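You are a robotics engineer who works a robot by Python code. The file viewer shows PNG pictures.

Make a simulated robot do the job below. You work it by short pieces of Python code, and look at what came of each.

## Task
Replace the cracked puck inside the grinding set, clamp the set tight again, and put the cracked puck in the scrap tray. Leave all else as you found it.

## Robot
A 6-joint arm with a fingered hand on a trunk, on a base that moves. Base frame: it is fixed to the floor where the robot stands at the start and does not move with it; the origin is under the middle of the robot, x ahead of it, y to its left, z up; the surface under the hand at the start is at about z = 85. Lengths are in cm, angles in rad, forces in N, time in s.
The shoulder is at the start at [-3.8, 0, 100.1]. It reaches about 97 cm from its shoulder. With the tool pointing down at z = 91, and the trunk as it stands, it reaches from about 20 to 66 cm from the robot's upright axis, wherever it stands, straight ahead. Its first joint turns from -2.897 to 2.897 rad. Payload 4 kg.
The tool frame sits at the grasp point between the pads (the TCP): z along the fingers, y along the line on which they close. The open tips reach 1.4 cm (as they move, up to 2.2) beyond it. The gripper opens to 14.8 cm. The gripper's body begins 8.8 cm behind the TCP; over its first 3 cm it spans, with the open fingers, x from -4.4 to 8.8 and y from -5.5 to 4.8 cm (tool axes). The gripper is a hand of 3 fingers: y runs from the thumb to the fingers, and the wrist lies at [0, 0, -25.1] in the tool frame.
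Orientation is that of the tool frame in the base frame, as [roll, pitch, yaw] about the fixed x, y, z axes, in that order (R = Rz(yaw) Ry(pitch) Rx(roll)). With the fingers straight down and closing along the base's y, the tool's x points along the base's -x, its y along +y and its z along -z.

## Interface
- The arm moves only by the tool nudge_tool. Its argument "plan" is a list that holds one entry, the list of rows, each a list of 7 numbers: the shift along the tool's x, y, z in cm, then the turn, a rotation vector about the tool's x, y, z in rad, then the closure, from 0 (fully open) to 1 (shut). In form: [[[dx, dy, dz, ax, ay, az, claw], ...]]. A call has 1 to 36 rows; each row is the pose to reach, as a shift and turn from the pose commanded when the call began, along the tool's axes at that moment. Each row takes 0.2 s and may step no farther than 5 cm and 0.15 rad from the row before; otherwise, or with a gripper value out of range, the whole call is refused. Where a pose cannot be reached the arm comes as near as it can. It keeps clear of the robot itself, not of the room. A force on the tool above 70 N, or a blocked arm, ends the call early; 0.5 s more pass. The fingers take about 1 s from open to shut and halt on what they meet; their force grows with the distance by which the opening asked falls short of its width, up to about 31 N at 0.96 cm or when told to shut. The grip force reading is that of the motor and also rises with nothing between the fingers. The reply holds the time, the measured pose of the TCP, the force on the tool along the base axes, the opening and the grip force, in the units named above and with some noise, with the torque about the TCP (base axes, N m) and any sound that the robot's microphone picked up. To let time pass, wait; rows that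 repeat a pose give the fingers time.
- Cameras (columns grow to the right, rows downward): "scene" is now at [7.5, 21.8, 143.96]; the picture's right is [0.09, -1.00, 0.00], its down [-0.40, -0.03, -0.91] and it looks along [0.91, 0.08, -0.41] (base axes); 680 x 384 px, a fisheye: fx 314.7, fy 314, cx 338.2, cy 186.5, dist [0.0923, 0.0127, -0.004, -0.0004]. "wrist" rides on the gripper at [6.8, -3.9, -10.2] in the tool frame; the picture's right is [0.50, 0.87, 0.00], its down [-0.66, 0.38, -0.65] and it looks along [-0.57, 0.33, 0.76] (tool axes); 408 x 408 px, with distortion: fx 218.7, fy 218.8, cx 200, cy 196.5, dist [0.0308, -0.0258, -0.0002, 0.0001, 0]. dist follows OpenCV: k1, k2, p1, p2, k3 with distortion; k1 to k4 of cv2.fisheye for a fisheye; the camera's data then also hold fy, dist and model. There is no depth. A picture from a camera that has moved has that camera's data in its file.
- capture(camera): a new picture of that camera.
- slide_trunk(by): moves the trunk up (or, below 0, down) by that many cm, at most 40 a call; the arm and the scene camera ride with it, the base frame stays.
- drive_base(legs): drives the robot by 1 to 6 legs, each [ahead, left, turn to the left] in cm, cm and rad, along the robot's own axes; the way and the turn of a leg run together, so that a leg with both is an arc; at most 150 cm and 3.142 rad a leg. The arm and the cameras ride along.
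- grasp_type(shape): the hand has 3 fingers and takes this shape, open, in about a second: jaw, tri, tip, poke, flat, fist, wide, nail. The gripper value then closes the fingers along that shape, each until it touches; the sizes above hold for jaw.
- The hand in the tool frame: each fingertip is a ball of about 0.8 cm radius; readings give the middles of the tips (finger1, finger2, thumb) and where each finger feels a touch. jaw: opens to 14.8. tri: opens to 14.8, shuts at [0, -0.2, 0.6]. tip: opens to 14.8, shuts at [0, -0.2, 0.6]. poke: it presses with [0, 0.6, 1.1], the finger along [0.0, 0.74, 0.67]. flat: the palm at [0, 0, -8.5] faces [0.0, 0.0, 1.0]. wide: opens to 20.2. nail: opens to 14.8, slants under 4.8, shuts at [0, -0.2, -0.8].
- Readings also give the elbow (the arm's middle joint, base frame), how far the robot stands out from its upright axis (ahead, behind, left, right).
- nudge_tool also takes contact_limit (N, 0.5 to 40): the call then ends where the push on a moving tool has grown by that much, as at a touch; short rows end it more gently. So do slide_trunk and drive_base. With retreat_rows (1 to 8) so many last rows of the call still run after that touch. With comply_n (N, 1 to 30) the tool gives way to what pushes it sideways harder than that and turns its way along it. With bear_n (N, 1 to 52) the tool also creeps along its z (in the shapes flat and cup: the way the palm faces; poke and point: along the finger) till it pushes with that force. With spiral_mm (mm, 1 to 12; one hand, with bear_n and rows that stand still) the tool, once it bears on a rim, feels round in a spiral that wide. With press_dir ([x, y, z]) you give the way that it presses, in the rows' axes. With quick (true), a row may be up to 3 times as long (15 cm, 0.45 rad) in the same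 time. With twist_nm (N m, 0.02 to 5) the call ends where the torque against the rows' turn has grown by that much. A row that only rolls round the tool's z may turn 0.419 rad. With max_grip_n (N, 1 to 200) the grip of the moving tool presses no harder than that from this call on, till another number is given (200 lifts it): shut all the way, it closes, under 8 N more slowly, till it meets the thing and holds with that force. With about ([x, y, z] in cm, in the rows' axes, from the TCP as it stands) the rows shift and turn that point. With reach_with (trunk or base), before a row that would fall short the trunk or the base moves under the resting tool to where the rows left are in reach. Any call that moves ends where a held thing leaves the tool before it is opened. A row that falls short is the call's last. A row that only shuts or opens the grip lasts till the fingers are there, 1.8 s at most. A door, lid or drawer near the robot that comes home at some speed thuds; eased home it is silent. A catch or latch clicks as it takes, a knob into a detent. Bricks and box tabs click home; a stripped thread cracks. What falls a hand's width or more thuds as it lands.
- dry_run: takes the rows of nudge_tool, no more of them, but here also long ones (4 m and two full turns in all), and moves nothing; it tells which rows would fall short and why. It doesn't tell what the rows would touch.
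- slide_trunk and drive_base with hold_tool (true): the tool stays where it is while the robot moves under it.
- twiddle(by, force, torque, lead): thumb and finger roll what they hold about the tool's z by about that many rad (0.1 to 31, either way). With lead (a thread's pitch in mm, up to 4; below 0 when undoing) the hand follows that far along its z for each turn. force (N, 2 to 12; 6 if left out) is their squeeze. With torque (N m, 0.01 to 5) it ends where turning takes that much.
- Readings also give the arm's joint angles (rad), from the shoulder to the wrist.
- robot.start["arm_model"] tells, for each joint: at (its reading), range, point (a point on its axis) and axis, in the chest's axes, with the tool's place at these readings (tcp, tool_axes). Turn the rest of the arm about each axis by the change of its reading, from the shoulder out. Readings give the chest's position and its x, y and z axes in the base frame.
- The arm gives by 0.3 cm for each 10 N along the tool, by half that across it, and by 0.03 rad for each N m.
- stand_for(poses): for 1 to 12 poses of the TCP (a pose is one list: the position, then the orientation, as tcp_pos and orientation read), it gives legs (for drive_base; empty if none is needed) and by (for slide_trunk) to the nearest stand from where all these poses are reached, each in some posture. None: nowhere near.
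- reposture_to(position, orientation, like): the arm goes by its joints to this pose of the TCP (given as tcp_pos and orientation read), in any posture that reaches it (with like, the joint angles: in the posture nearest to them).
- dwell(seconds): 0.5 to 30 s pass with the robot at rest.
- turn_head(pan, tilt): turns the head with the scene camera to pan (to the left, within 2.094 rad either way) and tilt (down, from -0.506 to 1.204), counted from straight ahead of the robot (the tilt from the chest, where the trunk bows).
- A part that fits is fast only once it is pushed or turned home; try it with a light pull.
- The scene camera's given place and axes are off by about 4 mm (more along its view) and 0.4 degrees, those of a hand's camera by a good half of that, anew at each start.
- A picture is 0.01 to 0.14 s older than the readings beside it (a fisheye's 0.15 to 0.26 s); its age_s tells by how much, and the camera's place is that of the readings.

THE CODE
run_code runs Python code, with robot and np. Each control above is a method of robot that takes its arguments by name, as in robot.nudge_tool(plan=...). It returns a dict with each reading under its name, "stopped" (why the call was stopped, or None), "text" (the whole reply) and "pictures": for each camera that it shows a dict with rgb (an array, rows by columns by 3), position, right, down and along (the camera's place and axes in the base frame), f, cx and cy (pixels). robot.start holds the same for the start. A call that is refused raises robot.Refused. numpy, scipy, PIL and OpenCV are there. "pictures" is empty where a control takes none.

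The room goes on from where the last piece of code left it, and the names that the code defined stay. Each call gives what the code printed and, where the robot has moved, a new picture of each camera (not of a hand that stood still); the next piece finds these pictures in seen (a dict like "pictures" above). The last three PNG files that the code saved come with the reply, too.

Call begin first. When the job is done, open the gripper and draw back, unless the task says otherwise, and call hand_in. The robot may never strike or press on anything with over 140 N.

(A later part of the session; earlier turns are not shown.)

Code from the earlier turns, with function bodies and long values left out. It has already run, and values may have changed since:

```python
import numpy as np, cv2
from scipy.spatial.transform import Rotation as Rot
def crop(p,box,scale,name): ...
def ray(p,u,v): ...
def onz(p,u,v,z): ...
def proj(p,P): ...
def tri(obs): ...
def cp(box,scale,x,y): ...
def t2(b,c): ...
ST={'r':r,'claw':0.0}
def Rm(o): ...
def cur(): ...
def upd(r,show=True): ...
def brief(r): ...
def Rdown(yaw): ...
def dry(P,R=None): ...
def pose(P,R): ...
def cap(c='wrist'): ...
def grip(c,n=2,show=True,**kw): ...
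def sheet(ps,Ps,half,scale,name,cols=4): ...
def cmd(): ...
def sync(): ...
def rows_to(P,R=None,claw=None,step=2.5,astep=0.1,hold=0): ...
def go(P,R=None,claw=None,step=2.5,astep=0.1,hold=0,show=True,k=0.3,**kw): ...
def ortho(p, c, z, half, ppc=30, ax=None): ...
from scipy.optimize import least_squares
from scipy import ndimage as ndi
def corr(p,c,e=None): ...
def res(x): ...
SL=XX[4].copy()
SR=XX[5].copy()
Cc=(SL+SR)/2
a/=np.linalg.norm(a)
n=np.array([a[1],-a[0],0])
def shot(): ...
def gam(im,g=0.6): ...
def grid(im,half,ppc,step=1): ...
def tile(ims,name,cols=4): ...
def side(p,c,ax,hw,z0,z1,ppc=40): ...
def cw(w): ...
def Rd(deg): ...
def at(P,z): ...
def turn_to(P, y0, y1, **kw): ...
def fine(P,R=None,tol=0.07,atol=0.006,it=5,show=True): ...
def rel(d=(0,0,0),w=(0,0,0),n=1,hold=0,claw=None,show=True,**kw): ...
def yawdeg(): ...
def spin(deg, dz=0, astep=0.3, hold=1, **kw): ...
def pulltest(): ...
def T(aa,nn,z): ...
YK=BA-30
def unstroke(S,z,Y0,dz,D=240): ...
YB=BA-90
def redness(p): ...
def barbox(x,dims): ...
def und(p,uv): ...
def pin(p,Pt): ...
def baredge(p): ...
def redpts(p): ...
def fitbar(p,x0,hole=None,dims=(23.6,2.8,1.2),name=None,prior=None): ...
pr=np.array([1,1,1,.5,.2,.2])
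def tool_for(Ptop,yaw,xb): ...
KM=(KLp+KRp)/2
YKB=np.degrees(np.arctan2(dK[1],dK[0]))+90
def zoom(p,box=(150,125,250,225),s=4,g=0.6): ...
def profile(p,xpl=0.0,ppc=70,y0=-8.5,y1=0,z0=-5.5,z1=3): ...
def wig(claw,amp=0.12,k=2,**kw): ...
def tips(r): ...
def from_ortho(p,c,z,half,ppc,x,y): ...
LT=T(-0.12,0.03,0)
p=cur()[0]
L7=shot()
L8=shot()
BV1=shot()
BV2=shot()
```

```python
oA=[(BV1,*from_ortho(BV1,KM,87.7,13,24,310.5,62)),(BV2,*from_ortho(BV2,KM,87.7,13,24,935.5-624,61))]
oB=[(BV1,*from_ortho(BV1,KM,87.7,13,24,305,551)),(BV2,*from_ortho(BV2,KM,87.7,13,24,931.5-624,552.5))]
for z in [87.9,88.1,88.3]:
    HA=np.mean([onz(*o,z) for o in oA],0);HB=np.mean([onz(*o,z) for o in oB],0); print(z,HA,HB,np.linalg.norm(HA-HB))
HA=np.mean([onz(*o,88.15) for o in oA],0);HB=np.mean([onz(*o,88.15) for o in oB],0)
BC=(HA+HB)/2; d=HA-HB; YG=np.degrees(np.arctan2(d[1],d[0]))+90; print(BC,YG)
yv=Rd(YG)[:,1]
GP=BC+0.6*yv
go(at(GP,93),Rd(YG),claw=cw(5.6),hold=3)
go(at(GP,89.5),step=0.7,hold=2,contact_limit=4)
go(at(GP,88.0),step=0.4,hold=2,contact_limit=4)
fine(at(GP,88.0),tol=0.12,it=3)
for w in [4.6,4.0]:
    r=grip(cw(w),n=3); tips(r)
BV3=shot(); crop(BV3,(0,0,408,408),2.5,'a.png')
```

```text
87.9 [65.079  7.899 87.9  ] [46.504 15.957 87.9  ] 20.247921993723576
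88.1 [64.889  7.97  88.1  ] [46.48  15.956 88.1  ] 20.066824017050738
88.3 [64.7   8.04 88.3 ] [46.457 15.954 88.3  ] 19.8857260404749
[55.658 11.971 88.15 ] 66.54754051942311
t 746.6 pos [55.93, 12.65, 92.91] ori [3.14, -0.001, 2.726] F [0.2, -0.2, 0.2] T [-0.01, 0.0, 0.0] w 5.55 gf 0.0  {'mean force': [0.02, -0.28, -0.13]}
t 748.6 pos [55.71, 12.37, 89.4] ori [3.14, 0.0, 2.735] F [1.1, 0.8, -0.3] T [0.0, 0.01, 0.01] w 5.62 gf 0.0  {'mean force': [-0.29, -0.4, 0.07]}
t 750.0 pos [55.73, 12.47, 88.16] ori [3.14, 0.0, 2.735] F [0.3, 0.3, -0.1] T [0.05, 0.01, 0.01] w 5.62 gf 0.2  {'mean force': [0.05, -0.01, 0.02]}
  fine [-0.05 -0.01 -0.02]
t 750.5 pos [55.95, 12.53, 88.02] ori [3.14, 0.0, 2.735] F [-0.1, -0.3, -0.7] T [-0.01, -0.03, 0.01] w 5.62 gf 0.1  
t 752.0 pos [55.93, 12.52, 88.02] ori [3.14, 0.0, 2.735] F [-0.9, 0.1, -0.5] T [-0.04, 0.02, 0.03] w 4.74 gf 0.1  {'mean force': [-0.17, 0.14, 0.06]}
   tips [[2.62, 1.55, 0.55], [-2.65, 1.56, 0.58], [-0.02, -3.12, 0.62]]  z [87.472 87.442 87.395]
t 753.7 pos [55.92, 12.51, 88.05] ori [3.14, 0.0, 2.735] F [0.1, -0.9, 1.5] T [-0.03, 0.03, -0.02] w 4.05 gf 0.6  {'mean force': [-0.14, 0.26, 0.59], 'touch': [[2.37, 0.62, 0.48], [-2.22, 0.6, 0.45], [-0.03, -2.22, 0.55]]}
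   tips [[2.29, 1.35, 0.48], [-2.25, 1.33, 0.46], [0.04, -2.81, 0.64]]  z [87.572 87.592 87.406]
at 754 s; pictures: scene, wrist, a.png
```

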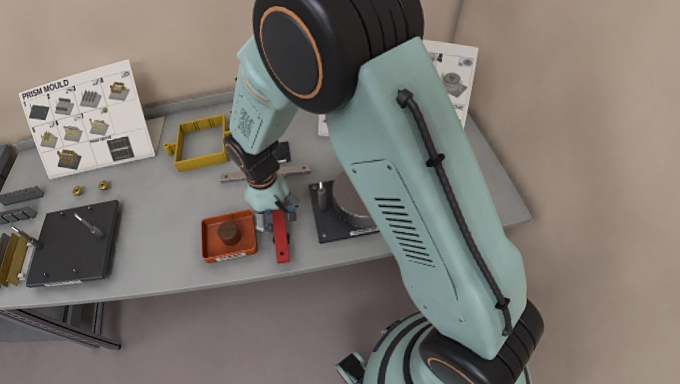

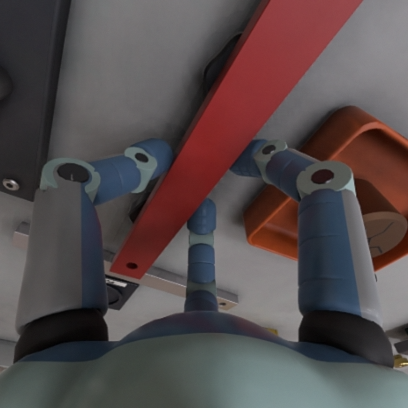

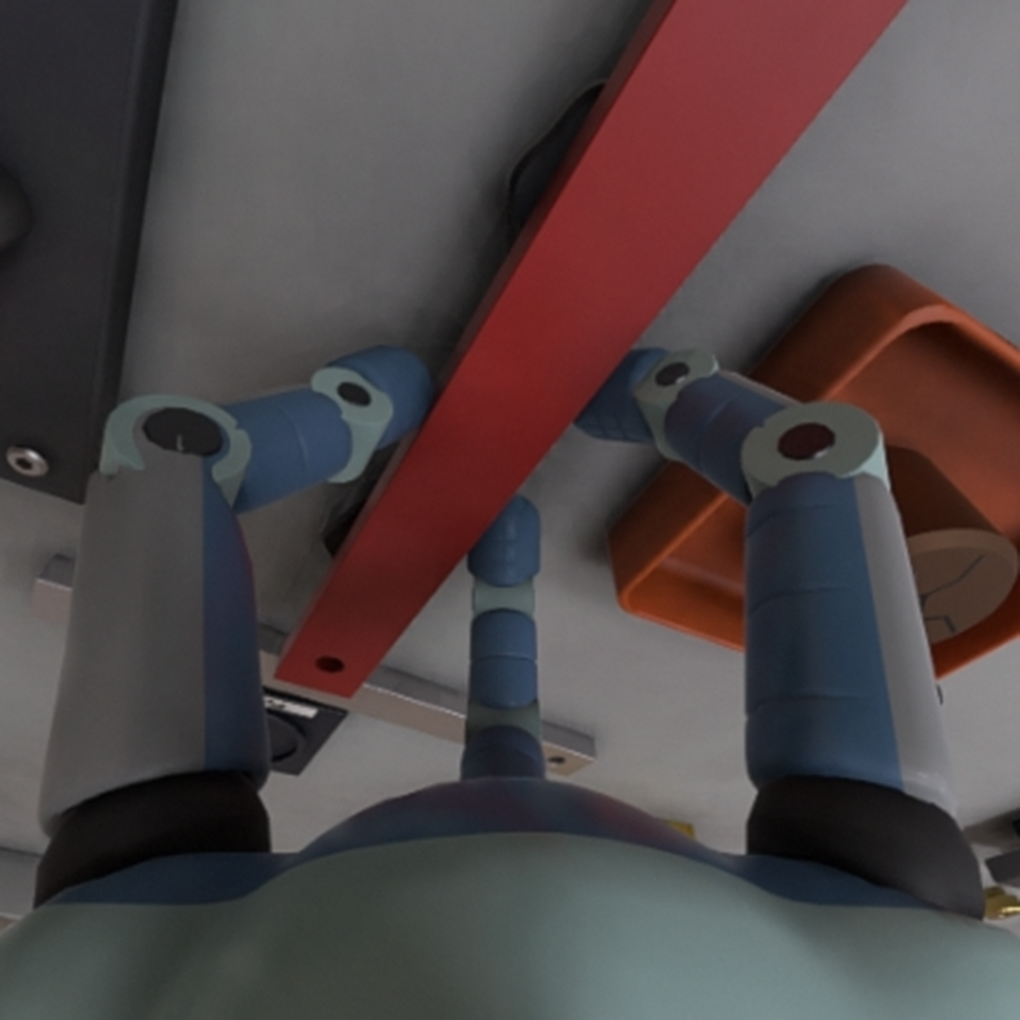

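```python
r=grip(cw(3.5),n=3); tips(r)
r=upd(robot.dwell(seconds=1)); tips(r)
if r['grip_force']<9:
    r=grip(cw(3.18),n=3); tips(r); r=upd(robot.dwell(seconds=1)); tips(r)
BV4=shot(); x0,e=fitbar(BV4,np.array([0,-0.7,-0.2,0,0,0.]),prior=pr); print('resting',x0,e)
sync(); g=cur()[0].copy()
r=go(at(g,89.5),Rd(YG),step=0.25,hold=3); tips(r)
r=upd(robot.dwell(seconds=2)); tips(r)
BV5=shot(); x,e=fitbar(BV5,x0,prior=pr,name='a.png'); print('held',x,e)
```

```text
t 755.0 pos [55.93, 12.53, 88.06] ori [3.142, 0.0, 2.735] F [0.3, -0.2, 1.0] T [0.0, 0.03, -0.02] w 3.6 gf 2.4  {'mean force': [-0.12, -0.29, 0.77], 'touch': [[1.65, 0.56, 0.4], [-1.45, 0.57, 0.36], [-0.07, -2.21, 0.59]]}
   tips [[1.58, 1.32, 0.45], [-1.47, 1.29, 0.3], [0.04, -2.81, 0.64]]  z [87.609 87.759 87.421]
t 756.0 pos [55.92, 12.51, 88.04] ori [3.14, 0.0, 2.735] F [0.1, 0.0, 1.2] T [-0.02, 0.03, -0.02] w 3.37 gf 3.3  {'mean force': [0.02, 0.03, 0.88], 'touch': [[1.31, 0.64, 0.31], [-1.24, 0.6, 0.28], [0.0, -2.07, 0.52]]}
   tips [[1.29, 1.31, 0.27], [-1.23, 1.36, 0.25], [0.07, -2.7, 0.62]]  z [87.772 87.792 87.416]
t 757.1 pos [55.93, 12.51, 88.03] ori [3.142, 0.0, 2.735] F [-0.3, -0.6, 0.6] T [-0.06, 0.02, -0.01] w 3.34 gf 6.6  {'mean force': [-0.24, -0.36, 0.61], 'touch': [[1.3, 0.64, 0.34], [-1.2, 0.74, 0.31], [0.04, -2.11, 0.57]]}
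   tips [[1.2, 1.35, 0.21], [-1.23, 1.36, 0.25], [0.07, -2.7, 0.62]]  z [87.819 87.779 87.411]
t 758.1 pos [55.92, 12.5, 88.04] ori [3.142, 0.0, 2.735] F [-0.8, -0.5, -0.2] T [-0.02, 0.0, 0.0] w 3.31 gf 4.3  {'mean force': [-0.34, -0.81, 0.76], 'touch': [[1.16, 0.69, 0.23], [-1.07, 0.7, 0.19], [0.06, -2.08, 0.59]]}
   tips [[1.14, 1.3, 0.18], [-1.09, 1.31, 0.23], [0.07, -2.7, 0.62]]  z [87.859 87.809 87.421]
resting [-0.881 -0.667  0.232 -0.035  0.012  0.002] 0.24929213363541766
t 760.3 pos [56.02, 12.52, 89.54] ori [3.141, 0.0, 2.726] F [1.4, 0.2, 3.4] T [-0.04, 0.04, -0.01] w 3.22 gf 0.9  {'mean force': [0.06, 0.64, 2.45], 'touch': [[1.87, 0.62, 1.22], [-1.89, 0.57, 1.16], [0.01, -2.1, 1.2]]}
   tips [[1.92, 1.1, 0.55], [-1.8, 1.08, 0.49], [0.02, -2.06, 0.5]]  z [88.991 89.051 89.039]
t 762.3 pos [56.03, 12.52, 89.55] ori [3.141, 0.0, 2.726] F [0.9, 0.0, 3.3] T [-0.05, -0.01, 0.0] w 3.08 gf 0.6  {'mean force': [0.45, 0.75, 3.15], 'touch': [[1.99, 0.63, 1.1], None, [-0.03, -2.12, 1.27]]}
   tips [[2.04, 1.08, 0.58], [-1.9, 1.07, 0.52], [0.02, -2.06, 0.5]]  z [88.971 89.031 89.049]
held [-0.924 -1.071  0.62  -0.15  -0.077  0.018] 2.0697961993505323
at 762 s; pictures: scene, wrist, a.png
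```

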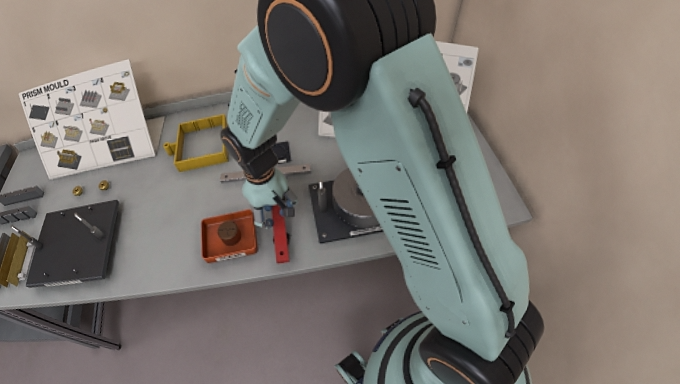

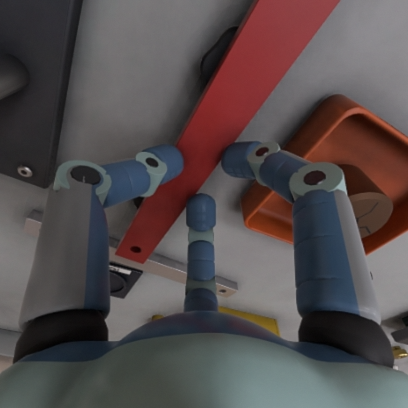

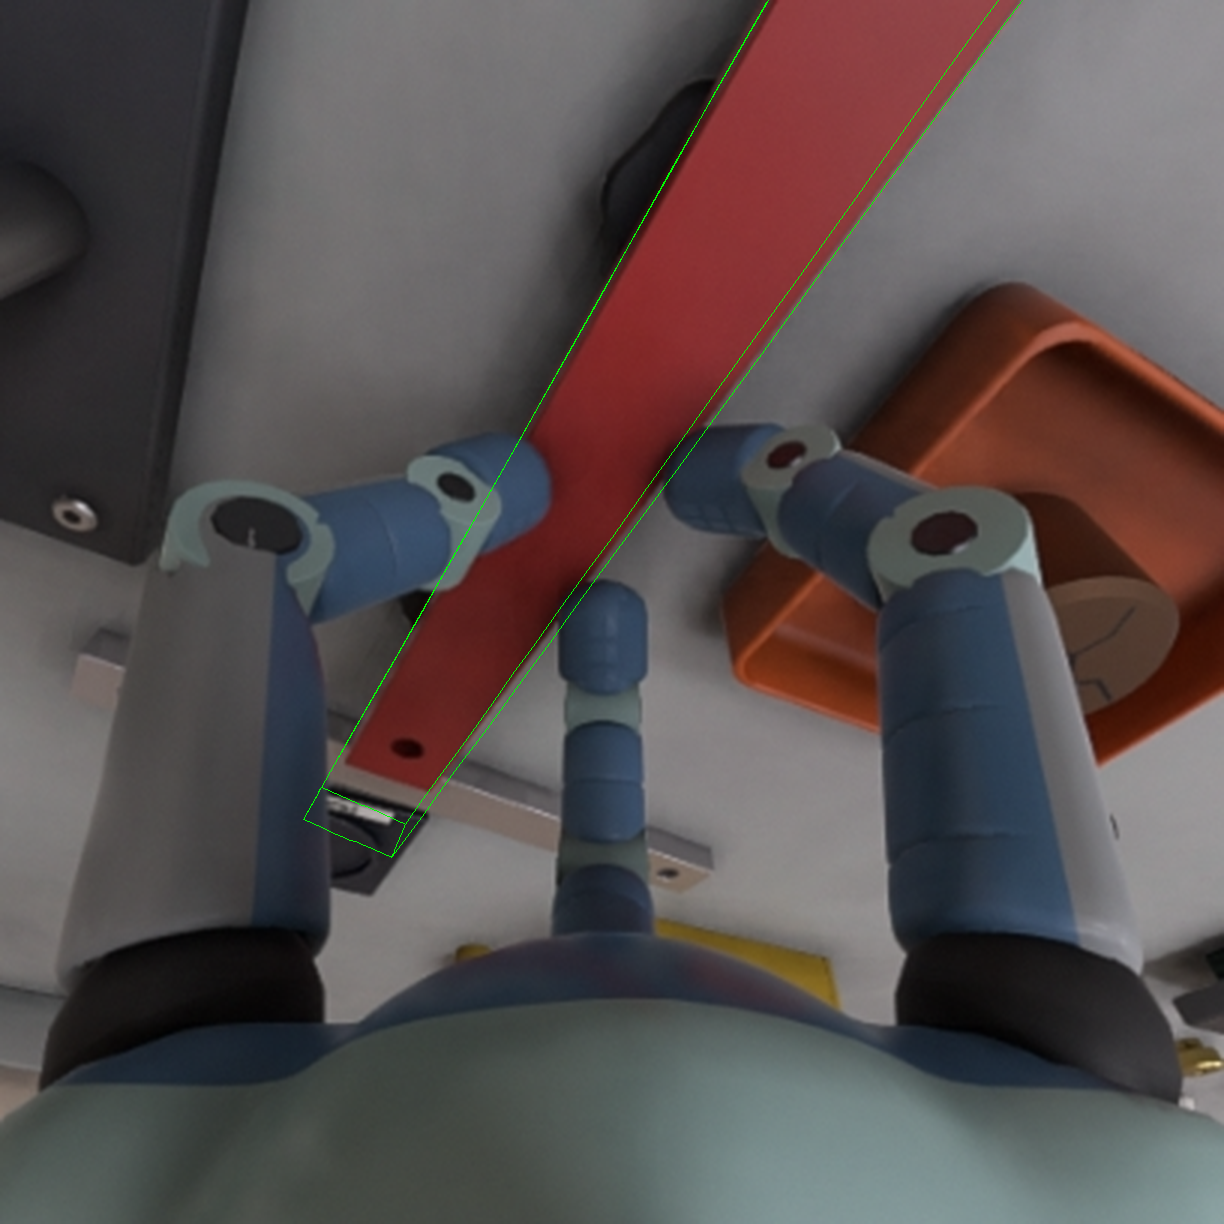

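```python
go(at(g,90.3),step=0.4)
grip(cw(5.6),n=3)
go(at(GP,88.0),Rd(YG),step=0.4,hold=2,contact_limit=4)
fine(at(GP,87.98),tol=0.12,it=3)
r=grip(cw(4.0),n=3); tips(r)
r=grip(1,n=4); tips(r)
r=upd(robot.dwell(seconds=1.5)); tips(r)
BV4=shot(); crop(BV4,(0,0,408,408),2.5,'a.png')
```

```text
t 763.4 pos [55.9, 12.46, 90.02] ori [3.139, 0.0, 2.726] F [-1.5, 0.1, -0.3] T [0.01, 0.03, 0.0] w 3.31 gf 0.1 STOP:stopped in row 2: the held thing left the tool; the commanded pose is now the measured one {'stopped in row 2': 'the held thing left the tool; the commanded pose is now the measured one'}
t 764.5 pos [55.89, 12.46, 90.02] ori [3.139, 0.0, 2.726] F [-0.8, -0.4, -1.2] T [-0.01, -0.02, 0.02] w 5.63 gf 0.1  {'mean force': [0.11, 0.08, 0.37]}
t 766.3 pos [56.05, 12.67, 88.09] ori [3.141, 0.0, 2.735] F [0.3, 0.7, -0.1] T [0.06, -0.02, 0.03] w 5.63 gf 0.1  {'mean force': [-0.03, -0.07, 0.0]}
  fine [-0.04  0.12 -0.08]
  fine [ 0.1  -0.06  0.  ]
  fine [ 0.04 -0.1   0.11]
t 767.8 pos [55.86, 12.62, 87.87] ori [3.141, 0.0, 2.736] F [0.7, -0.1, -0.2] T [-0.02, 0.01, 0.01] w 5.63 gf 0.2  
t 769.7 pos [55.85, 12.61, 87.9] ori [3.141, 0.0, 2.736] F [0.6, 1.0, 0.8] T [0.02, 0.05, 0.01] w 4.02 gf 1.3  {'mean force': [0.02, 0.3, 0.23], 'touch': [[2.19, 0.71, 0.63], [-2.34, 0.61, 0.49], [-0.05, -2.05, 0.47]]}
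   tips [[2.21, 1.47, 0.52], [-2.33, 1.43, 0.51], [-0.01, -2.88, 0.49]]  z [87.381 87.391 87.408]
t 770.9 pos [55.85, 12.61, 87.85] ori [3.141, 0.0, 2.736] F [-0.1, -0.2, 0.6] T [-0.02, 0.02, -0.02] w 3.4 gf 30.8  {'mean force': [0.0, -0.21, 0.3], 'touch': [[0.42, 0.71, 0.04], [-0.27, 0.74, -0.02], [-0.03, -2.22, 0.57]]}
   tips [[0.5, 0.93, -0.17], [-0.48, 0.95, -0.14], [-0.01, -2.54, 0.5]]  z [88.021 87.991 87.348]
t 772.4 pos [55.85, 12.6, 87.85] ori [3.141, 0.0, 2.736] F [0.1, -0.8, -0.4] T [0.0, -0.01, 0.01] w 3.4 gf 31.1  {'mean force': [0.11, -0.22, 0.01], 'touch': [[0.4, 0.78, 0.09], [-0.33, 0.71, -0.08], [-0.01, -2.13, 0.51]]}
   tips [[0.5, 0.93, -0.17], [-0.48, 0.95, -0.14], [-0.01, -2.54, 0.5]]  z [88.021 87.991 87.348]
at 772 s; pictures: scene, wrist, a.png
```

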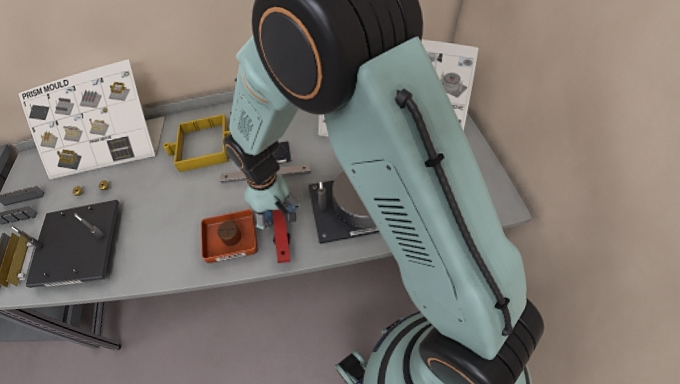

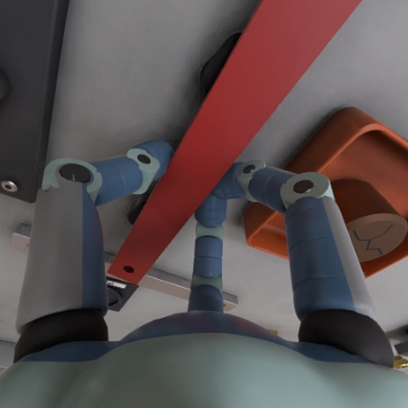

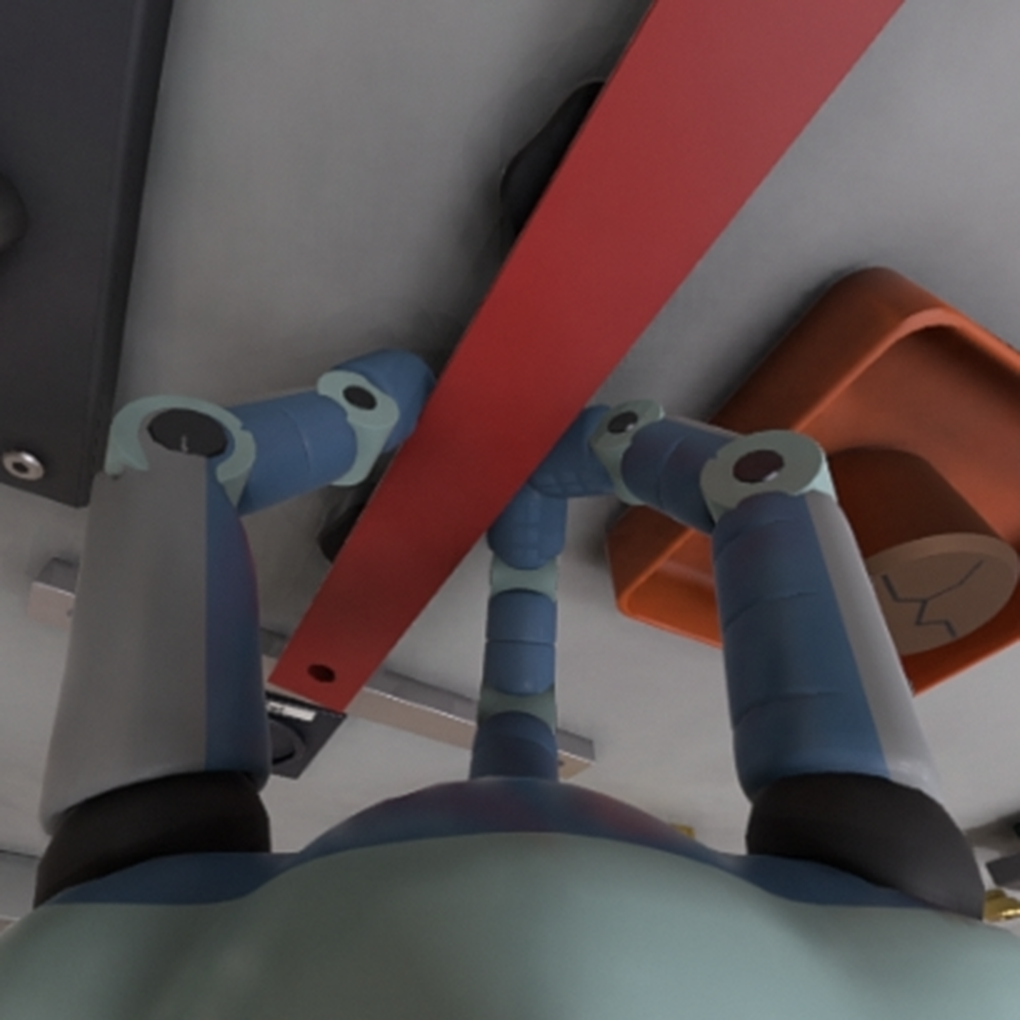

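```python
sync(); g=cur()[0].copy()
r=go(at(g,89.5),Rd(YG),step=0.25,hold=3); tips(r)
assert r['mean force'][2]<-1.5
r=go(at(g,95),step=0.8,hold=2); tips(r)
BV5=shot()
def holepx(p,guess):
    im=p['rgb'][...,0].astype(float); u,v=np.round(guess).astype(int)
    w=im[v-6:v+7,u-8:u+9]; bg=np.median(w); wt=np.clip(bg-w-0.25*(bg-w.min()),0,None)
    lab,_=ndi.label(wt>0); k=lab[np.unravel_index(wt.argmax(),wt.shape)]; wt=np.minimum(wt*(lab==k),0.45*(bg-w.min()))
    cy,cx=ndi.center_of_mass(wt); return np.array([u-8+cx,v-6+cy])
def redpts(p):
    rd=redness(p); S=4
    big=cv2.resize(rd,None,fx=S,fy=S,interpolation=cv2.INTER_CUBIC)
    m=(big>28).astype(np.uint8)
    cs,_=cv2.findContours(m,cv2.RETR_EXTERNAL,cv2.CHAIN_APPROX_NONE)
    c=[c for c in cs if cv2.pointPolygonTest(c,(240*S,90*S),False)>0][0][::4,0].astype(float); c=(c+.5)/S-.5
    c=c[(c[:,1]>3)&(c[:,0]<404)]
    return c[(c[:,1]<130)|(c[:,1]>228)]
for nm,p,gs in [('flat',BV3,(131,265)),('rolled',BV4,(128,269)),('lifted',BV5,(128,269))]:
    h=holepx(p,gs); x,e=fitbar(p,np.array([0,-0.7,-0.2,0,0,0.]),hole=h,prior=pr,name='a.png' if nm=='lifted' else 'b.png' if nm=='flat' else None)
    tp,tR=p['tcp']; Rb=Rot.from_rotvec(x[3:]).as_matrix()
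    print(nm,h,x,round(e,2),'world top',tp+tR@x[:3],'normal',tR@Rb[:,2],'axis deg',np.degrees(np.arctan2(*(tR@Rb[:,1])[1::-1])))
print(BC,YG)
```

```text
t 774.5 pos [55.95, 12.49, 89.66] ori [3.139, 0.0, 2.736] F [0.3, 0.4, -3.0] T [-0.02, 0.0, -0.01] w 3.4 gf 30.5  {'mean force': [-0.28, -0.18, -2.48], 'touch': [[0.46, 0.67, -0.04], [-0.3, 0.68, -0.13], [-0.01, -2.17, 0.55]]}
   tips [[0.5, 0.93, -0.17], [-0.48, 0.95, -0.14], [-0.01, -2.54, 0.5]]  z [89.832 89.802 89.153]
t 776.4 pos [55.91, 12.48, 95.07] ori [-3.139, -0.001, 2.727] F [-0.5, 1.0, -3.0] T [0.0, 0.0, -0.02] w 3.4 gf 31.9  {'mean force': [-0.23, -0.45, -2.18], 'touch': [[0.38, 0.78, -0.07], [-0.33, 0.75, -0.13], [0.02, -2.11, 0.48]]}
   tips [[0.5, 0.93, -0.17], [-0.48, 0.95, -0.14], [-0.01, -2.54, 0.5]]  z [95.238 95.207 94.577]
flat [131.68  265.316] [-0.772 -0.66   0.283 -0.015  0.008  0.004] 0.3 world top [56.368 11.599 87.766] normal [-0.001  0.018 -1.   ] axis deg 66.48976355625632
rolled [128.444 268.854] [-0.122 -1.037 -0.369 -0.147 -0.004  0.005] 0.15 world top [55.553 11.599 88.218] normal [ 0.062  0.134 -0.989] axis deg 66.46748905699539
lifted [128.512 269.018] [ 0.004 -1.04  -0.598 -0.146  0.019 -0.   ] 16.94 world top [55.489 11.531 95.67 ] normal [ 0.039  0.139 -0.989] axis deg 66.15716380116024
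[55.658 11.971 88.15 ] 66.54754051942311
at 776 s; pictures: scene, wrist, b.png, a.png
```

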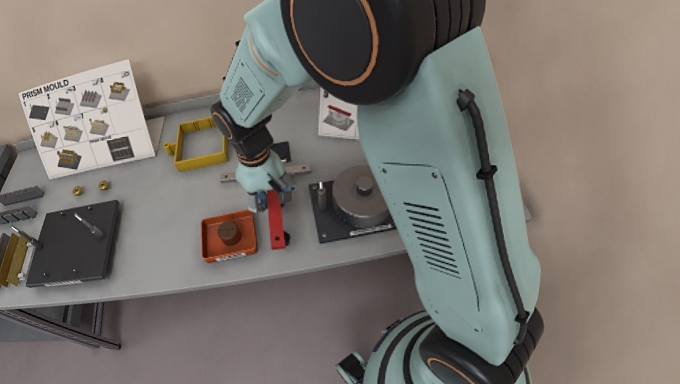

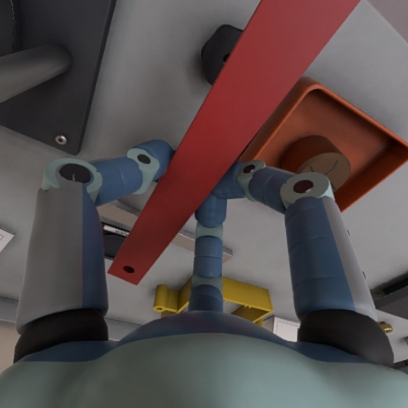

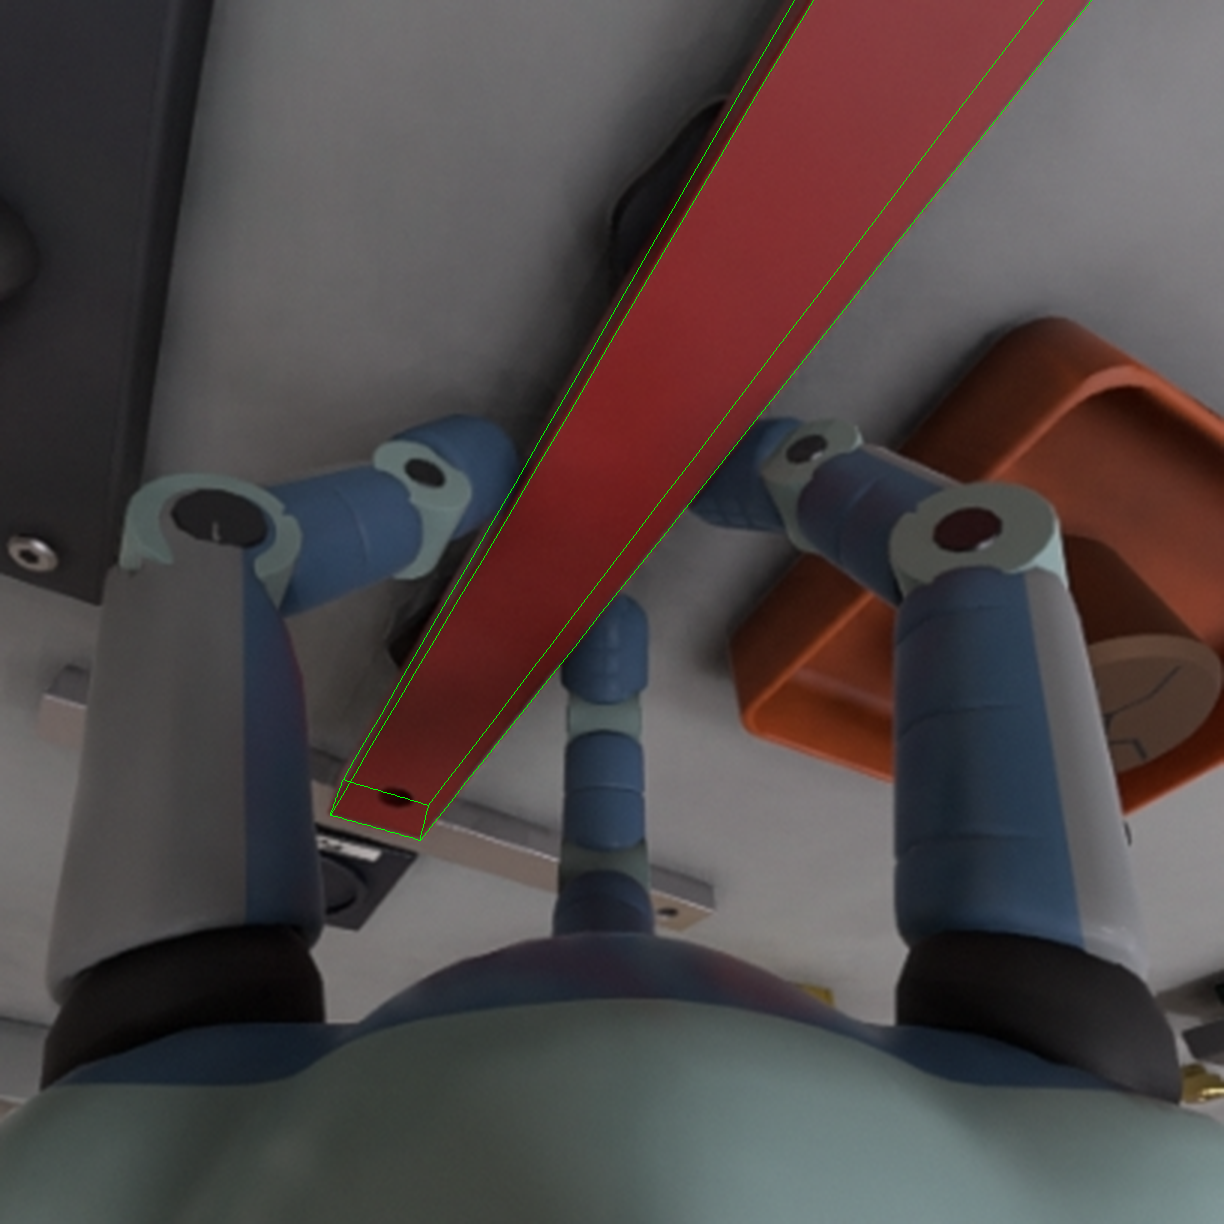

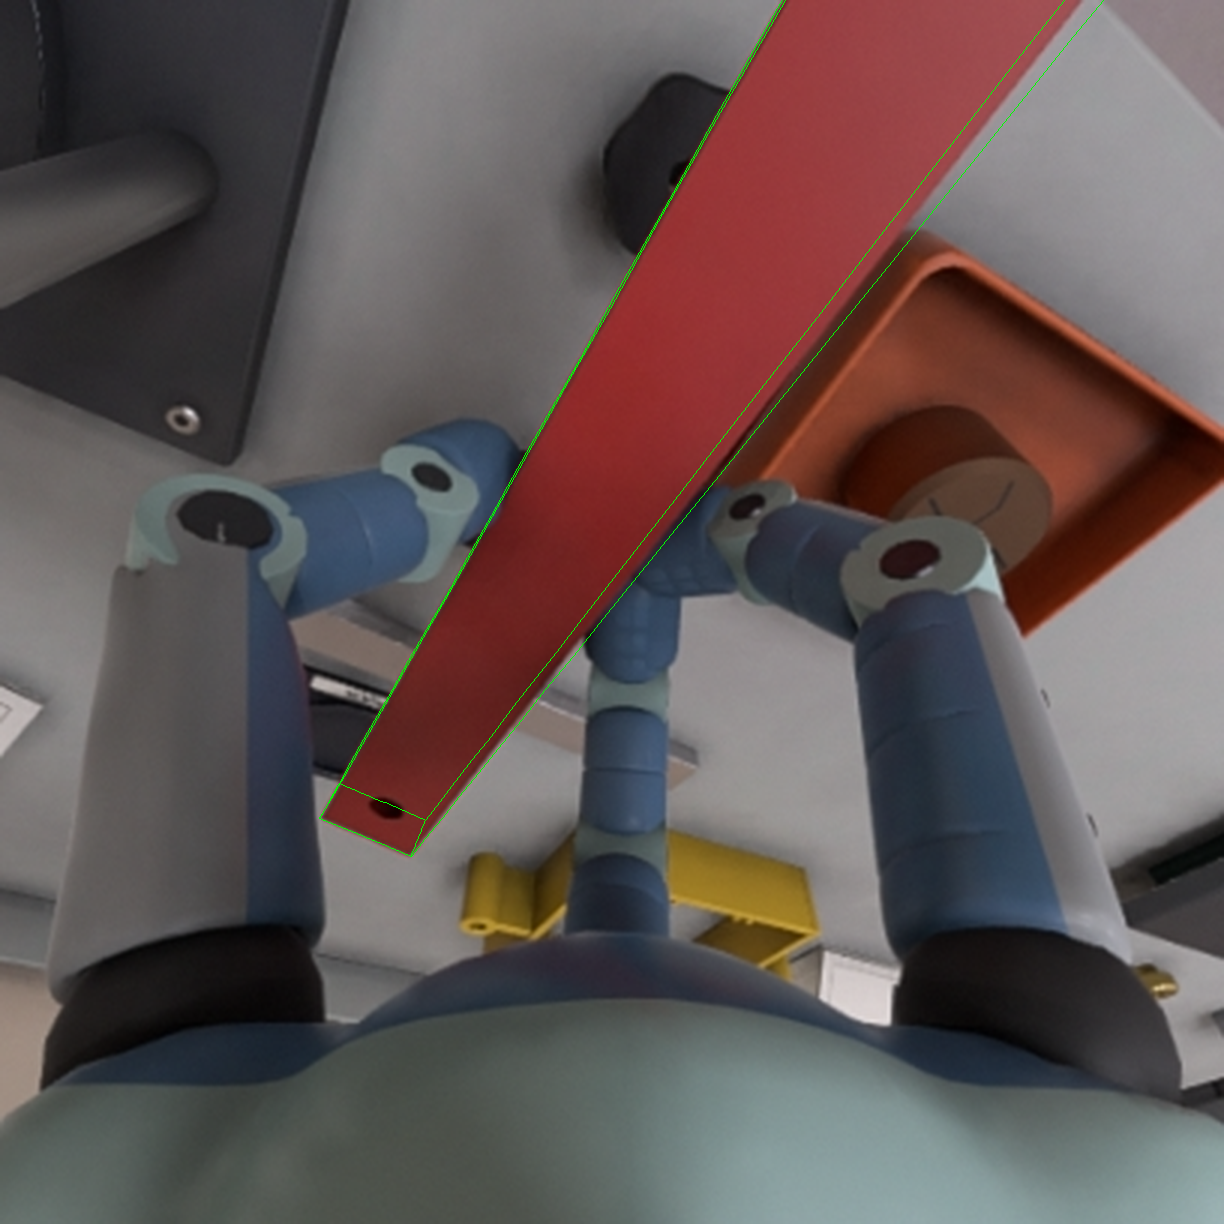

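```python
def edgepts(p,A,B,N=25,rng=3.0,inside=None,mincontrast=25):
    # A,B world points of an edge; returns subpixel edge pixels
    P=np.linspace(A,B,N); uv=proj(p,P); tang=proj(p,P+(B-A)*1e-3)-uv; tang/=np.linalg.norm(tang,axis=1)[:,None]
    nor=np.stack([-tang[:,1],tang[:,0]],1); im=(p['rgb'].astype(float)/255)**2.2; out=[]
    s=np.arange(-rng,rng+.01,0.25)
    for q,nn,tt in zip(uv,nor,tang):
        if not(5<q[0]<402 and 5<q[1]<402): continue
        prof=np.mean([[ndi.map_coordinates(im[...,c],[(q+k*tt)[1]+s*nn[1],(q+k*tt)[0]+s*nn[0]],order=1) for c in range(3)] for k in(-1,0,1)],0).T
        prof=prof**(1/2.2)*255
        c0,c1=prof[:3].mean(0),prof[-3:].mean(0); dv=c1-c0
        red=[c[0]-max(c[1],c[2]) for c in(c0,c1)]
        if np.linalg.norm(dv)<mincontrast or max(red)<35 or min(red)>18: continue
        t=(prof-c0)@dv/(dv@dv); off=rng+0.125-np.clip(t,0,1).sum()*0.25
        out.append(q+off*nn)
    return np.array(out).reshape(-1,2)
def refit(p,x0,L,W,hole=None,fixdims=True,segs=None,both=None,name=None):
    tp,tR=p['tcp']; x=np.r_[x0,L,W]
    def corner(x,u,v): return x[:3]+Rot.from_rotvec(x[3:6]).as_matrix()@np.array([u,v,0])
    for it in range(3):
        L,W=x[6:]; E=[]
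        for kind,sg,u0,u1 in segs:
            if kind=='side': A,B=corner(x,u0,sg*W/2),corner(x,u1,sg*W/2)
            else: A,B=corner(x,sg*L/2,-1.0),corner(x,sg*L/2,1.0)
            pts=edgepts(p,tp+tR@A,tp+tR@B,N=25 if kind=='side' else 12)
            if len(pts): E.append((kind,sg,und(p,pts),pts))
        def f(x):
            L,W=x[6:]; r=[]
            for kind,sg,U,_ in E:
                q=pin(p,np.array([corner(x,-5,sg*W/2),corner(x,5,sg*W/2)] if kind=='side' else [corner(x,sg*L/2,-1),corner(x,sg*L/2,1)]))
                t=q[1]-q[0];t/=np.linalg.norm(t); r+=list((U-q[0])@np.array([-t[1],t[0]])/0.2)
            for hx,h in (hole or []): r+=list((pin(p,corner(x,hx,0))[0]-und(p,[h])[0])/0.15)
            r+=list((x[6:]-np.array([L0,W0]))/(0.001 if fixdims else 1))
            return np.array(r)
        L0,W0=x[6:]
        s=least_squares(f,x,loss='soft_l1'); x=s.x
    sd=np.sqrt(np.diag(np.linalg.pinv(s.jac.T@s.jac)))
    return x,sd,np.sqrt(np.mean(s.fun**2)),[len(e[2]) for e in E]
for p,o1,o2 in [(BV1,oA[0],oB[0]),(BV2,oA[1],oB[1])]:
    tp,tR=p['tcp']; x0=np.r_[tR.T@(BC-tp),Rot.from_matrix(tR.T@Rd(YG)).as_rotvec()]
    hs=[(-10,holepx(p,o1[1:])),(10,np.array(o2[1:]))]
    x,sd,e,cnt=refit(p,x0,23.6,2.8,hole=hs,fixdims=False,segs=[('side',1,-11,-6),('side',-1,-11,-8),('side',1,8,11.5),('side',-1,8,11.5),('side',1,-3,3),('end',1,0,0),('end',-1,0,0)])
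    print(x,sd,e,cnt,tp+tR@x[:3])
go(at(g,103),step=1.2)
xb=np.array([-0.1,-1.0,-0.37,-0.147,0,0.004])
P,Rt=tool_for(T(0,0,104),YB,xb)
go(P,Rt,step=1.2,astep=0.08,hold=3); BV6=shot()
SEG=[('side',1,2,8),('side',-1,2,8),('side',1,-11.3,-6),('side',-1,-11.3,-6),('end',-1,0,0)]
for W_ in (2.76,2.8):
    x,sd,e,cnt=refit(BV6,xb,23.6,W_,hole=[(-10,holepx(BV6,(128,269)))],segs=SEG); print(x,sd,e,cnt)
crop(BV6,(0,0,408,408),2.5,'a.png')
```

```text
[-5.966 -2.9   15.835  0.003  0.006 -0.006 23.674  2.766] [0.022 0.004 0.079 0.022 0.005 0.    0.037 0.011] 0.34222376915407376 [25, 25, 25, 25, 25, 12, 12] [55.683 11.968 88.174]
[-4.908 -3.094  8.847  0.007  0.002 -0.008 23.586  2.768] [0.014 0.004 0.046 0.015 0.003 0.    0.028 0.009] 0.3041683960274076 [25, 25, 25, 25, 25, 12, 12] [55.599 11.934 88.163]
t 778.4 pos [55.86, 12.6, 103.0] ori [-3.139, -0.001, 2.727] F [0.1, -0.6, -2.4] T [0.03, -0.02, 0.0] w 3.4 gf 30.7  {'touch': [[0.37, 0.79, -0.03], [-0.29, 0.76, -0.08], [-0.01, -2.09, 0.5]]}
t 783.1 pos [48.95, -8.06, 103.5] ori [-2.998, 0.004, 1.175] F [0.7, 0.5, -2.7] T [-0.01, -0.06, 0.01] w 3.4 gf 30.8  {'mean force': [-0.13, -0.39, -2.48], 'touch': [[0.31, 0.73, -0.03], [-0.22, 0.85, -0.1], [-0.01, -2.25, 0.54]]}
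[ 0.065 -1.018 -0.468 -0.163 -0.003 -0.001 23.6    2.76 ] [0.043 0.004 0.014 0.008 0.001 0.    0.001 0.001] 0.3674081736754825 [25, 24, 25, 25, 12]
[-0.194 -0.975 -0.329 -0.162 -0.003 -0.001 23.6    2.8  ] [0.045 0.004 0.015 0.008 0.001 0.    0.001 0.001] 0.3281218320074792 [25, 25, 25, 25, 12]
at 783 s; pictures: scene, wrist, a.png
```

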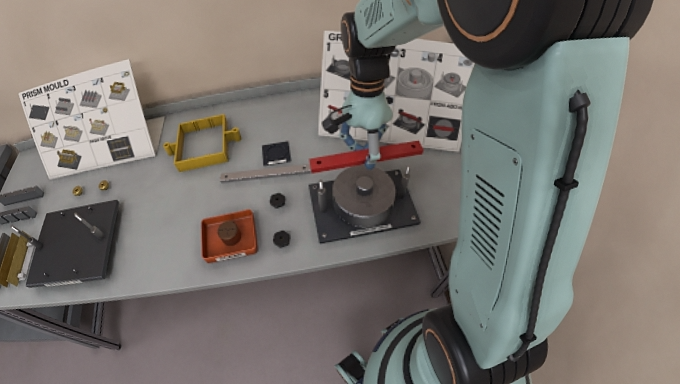

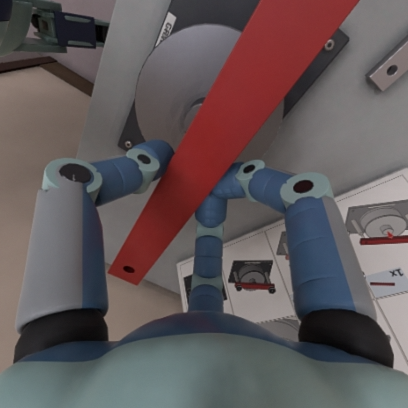

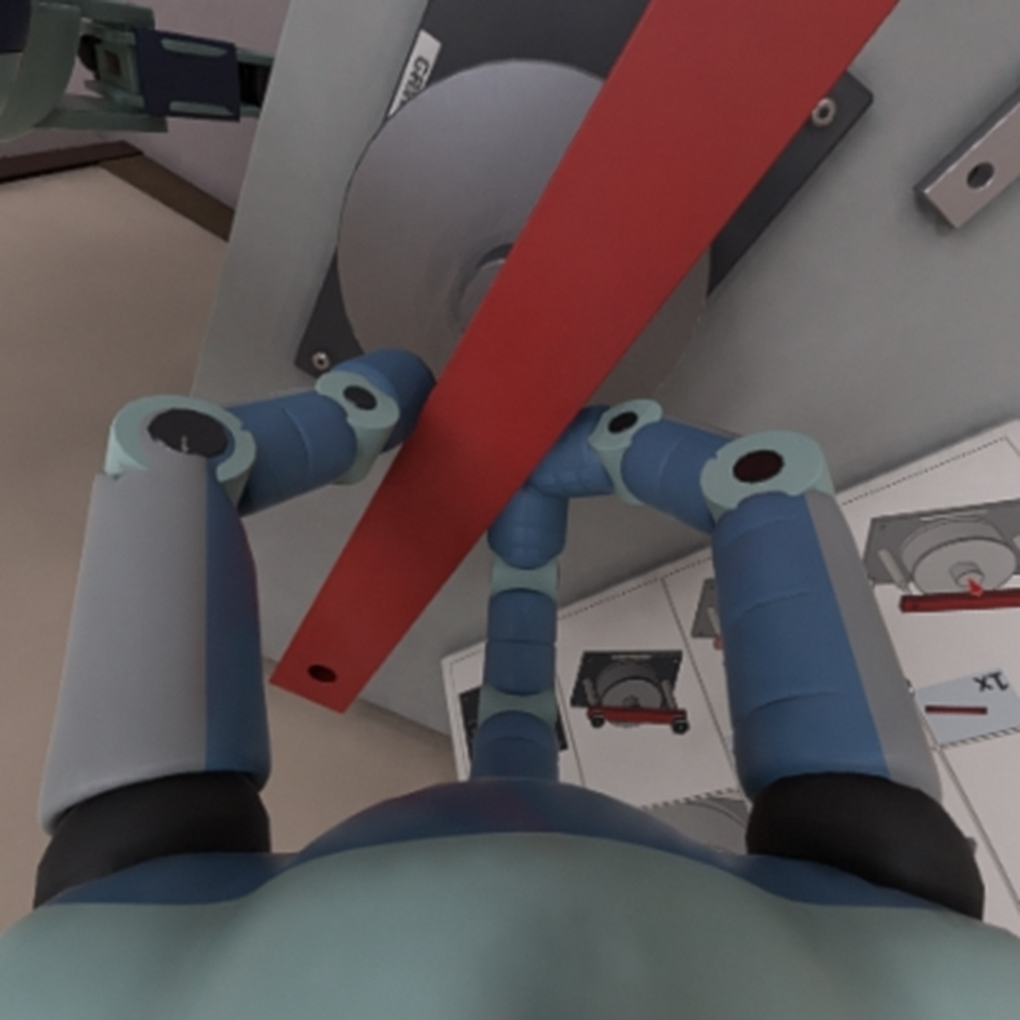

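```python
xb=np.array([-0.09,-0.99,-0.385,-0.163,-0.003,-0.001])
def barworld():
    tp,tR=cur(); Rb=tR@Rot.from_rotvec(xb[3:]).as_matrix(); c=tp+tR@xb[:3]
    hL=c+10*Rb[:,0]+1.2*Rb[:,2]; hR=c-10*Rb[:,0]+1.2*Rb[:,2]
    print('   L hole off a,n',np.round([(hL-SL)@a,(hL-SL)@n],2),'z',round(hL[2],2),' R',np.round([(hR-SR)@a,(hR-SR)@n],2),'z',round(hR[2],2))
P,Rt=tool_for(T(0,0,100),YB,xb)
go(P,Rt,step=0.8,hold=2); barworld()
P,Rt=tool_for(T(0,0,99.5),YB,xb)
fine(P,Rt,tol=0.09,atol=0.004,it=5); barworld()
P,Rt=tool_for(T(0,0,98.2),YB,xb)
r=go(P,Rt,step=0.1,hold=2,contact_limit=4); barworld()
BV7=shot(); crop(BV7,(0,0,408,408),2.5,'a.png')
```

```text
t 784.8 pos [48.88, -8.07, 99.41] ori [-2.978, 0.0, 1.166] F [0.8, 0.6, -2.2] T [-0.01, -0.06, -0.03] w 3.4 gf 31.1  {'mean force': [-0.05, 0.12, -2.67], 'touch': [[0.27, 0.72, -0.08], [-0.3, 0.9, -0.14], [0.04, -2.24, 0.5]]}
   L hole off a,n [0.03 0.02] z 98.72  R [-0.01 -0.05] z 98.78
  fine [-0.03 -0.07 -0.15]
  fine [0.06 0.02 0.16]
  fine [-0.08  0.09 -0.23]
  fine [ 0.07 -0.03  0.02]
  fine [ 0.17  0.08 -0.03]
t 787.9 pos [48.72, -8.16, 98.99] ori [-2.979, -0.003, 1.173] F [-0.4, -0.5, -3.1] T [-0.01, 0.0, -0.02] w 3.4 gf 30.9  {'touch': [[0.34, 0.76, -0.06], [-0.3, 0.75, -0.08], [-0.02, -2.22, 0.48]]}
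   L hole off a,n [-0.12 -0.16] z 98.33  R [-0.16 -0.09] z 98.33
t 791.0 pos [48.92, -8.06, 97.58] ori [-2.977, -0.005, 1.172] F [-0.8, 0.0, -1.8] T [-0.02, -0.02, 0.0] w 3.38 gf 30.7  {'mean force': [-0.47, 0.07, -2.54], 'touch': [[0.26, 0.82, -0.08], [-0.3, 0.83, -0.12], [-0.05, -2.16, 0.49]]}
   L hole off a,n [ 0.05 -0.  ] z 96.94  R [0.01 0.04] z 96.9
at 791 s; pictures: scene, wrist, a.png
```

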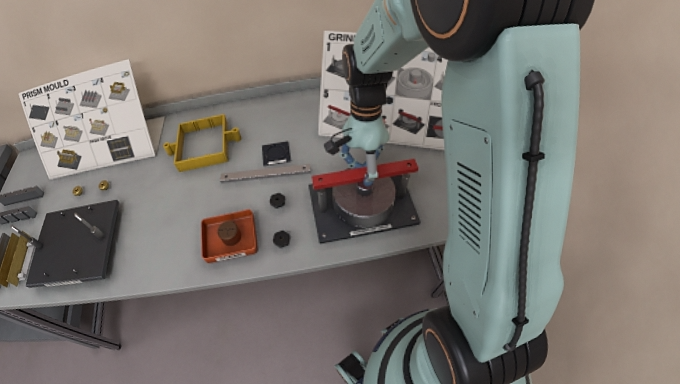

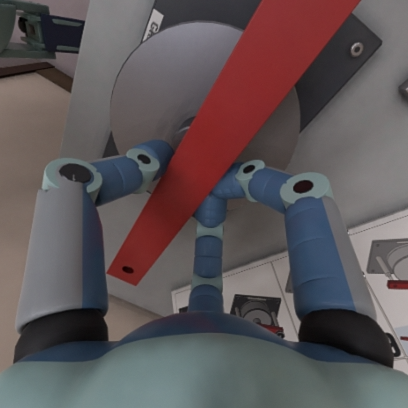

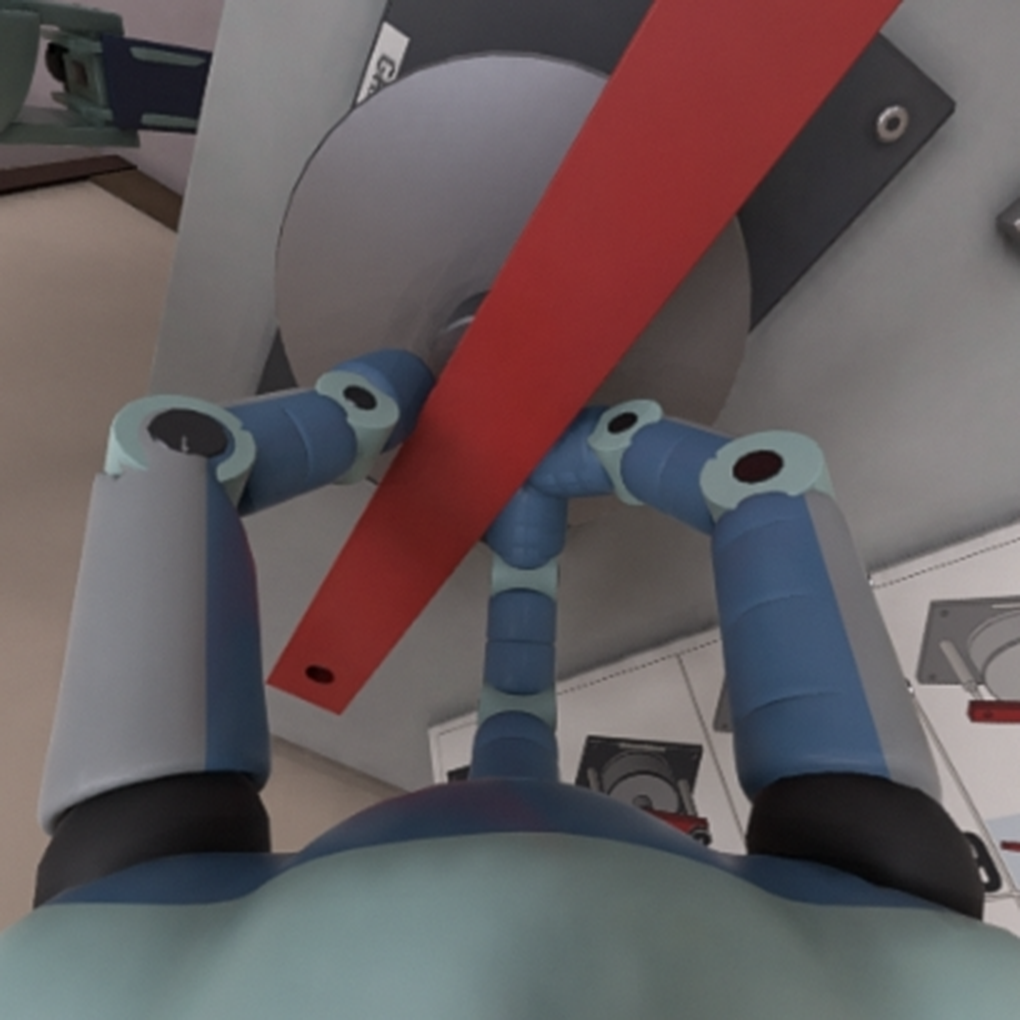

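```python
P,Rt=tool_for(T(0,0,95.4),YB,xb)
r=go(P,Rt,step=0.15,hold=2,contact_limit=4); barworld(); tips(r)
BV8=shot(); crop(BV8,(0,0,408,408),2.5,'a.png')
```

```text
t 795.2 pos [48.8, -8.14, 95.46] ori [-2.979, -0.002, 1.172] F [-0.8, -0.7, -2.2] T [-0.02, -0.08, 0.0] w 3.38 gf 31.0 STOP:stopped in row 18: the force on the tool changed by as much as was asked; the commanded pose now lies on the row's line, as far along as the tool got {'touch': [[0.26, 0.85, 0.04], [-0.24, 0.8, -0.11], [-0.01, -2.21, 0.54]], 'stopped in row 18': "the force on the tool changed by as much as was asked; the commanded pose now lies on the row's line, as far along as the tool got"}
   L hole off a,n [-0.07 -0.08] z 94.79  R [-0.11 -0.04] z 94.81
   tips [[0.5, 0.93, -0.17], [-0.48, 0.95, -0.14], [-0.01, -2.54, 0.5]]  z [95.478 95.443 95.378]
at 795 s; pictures: scene, wrist, a.png
```

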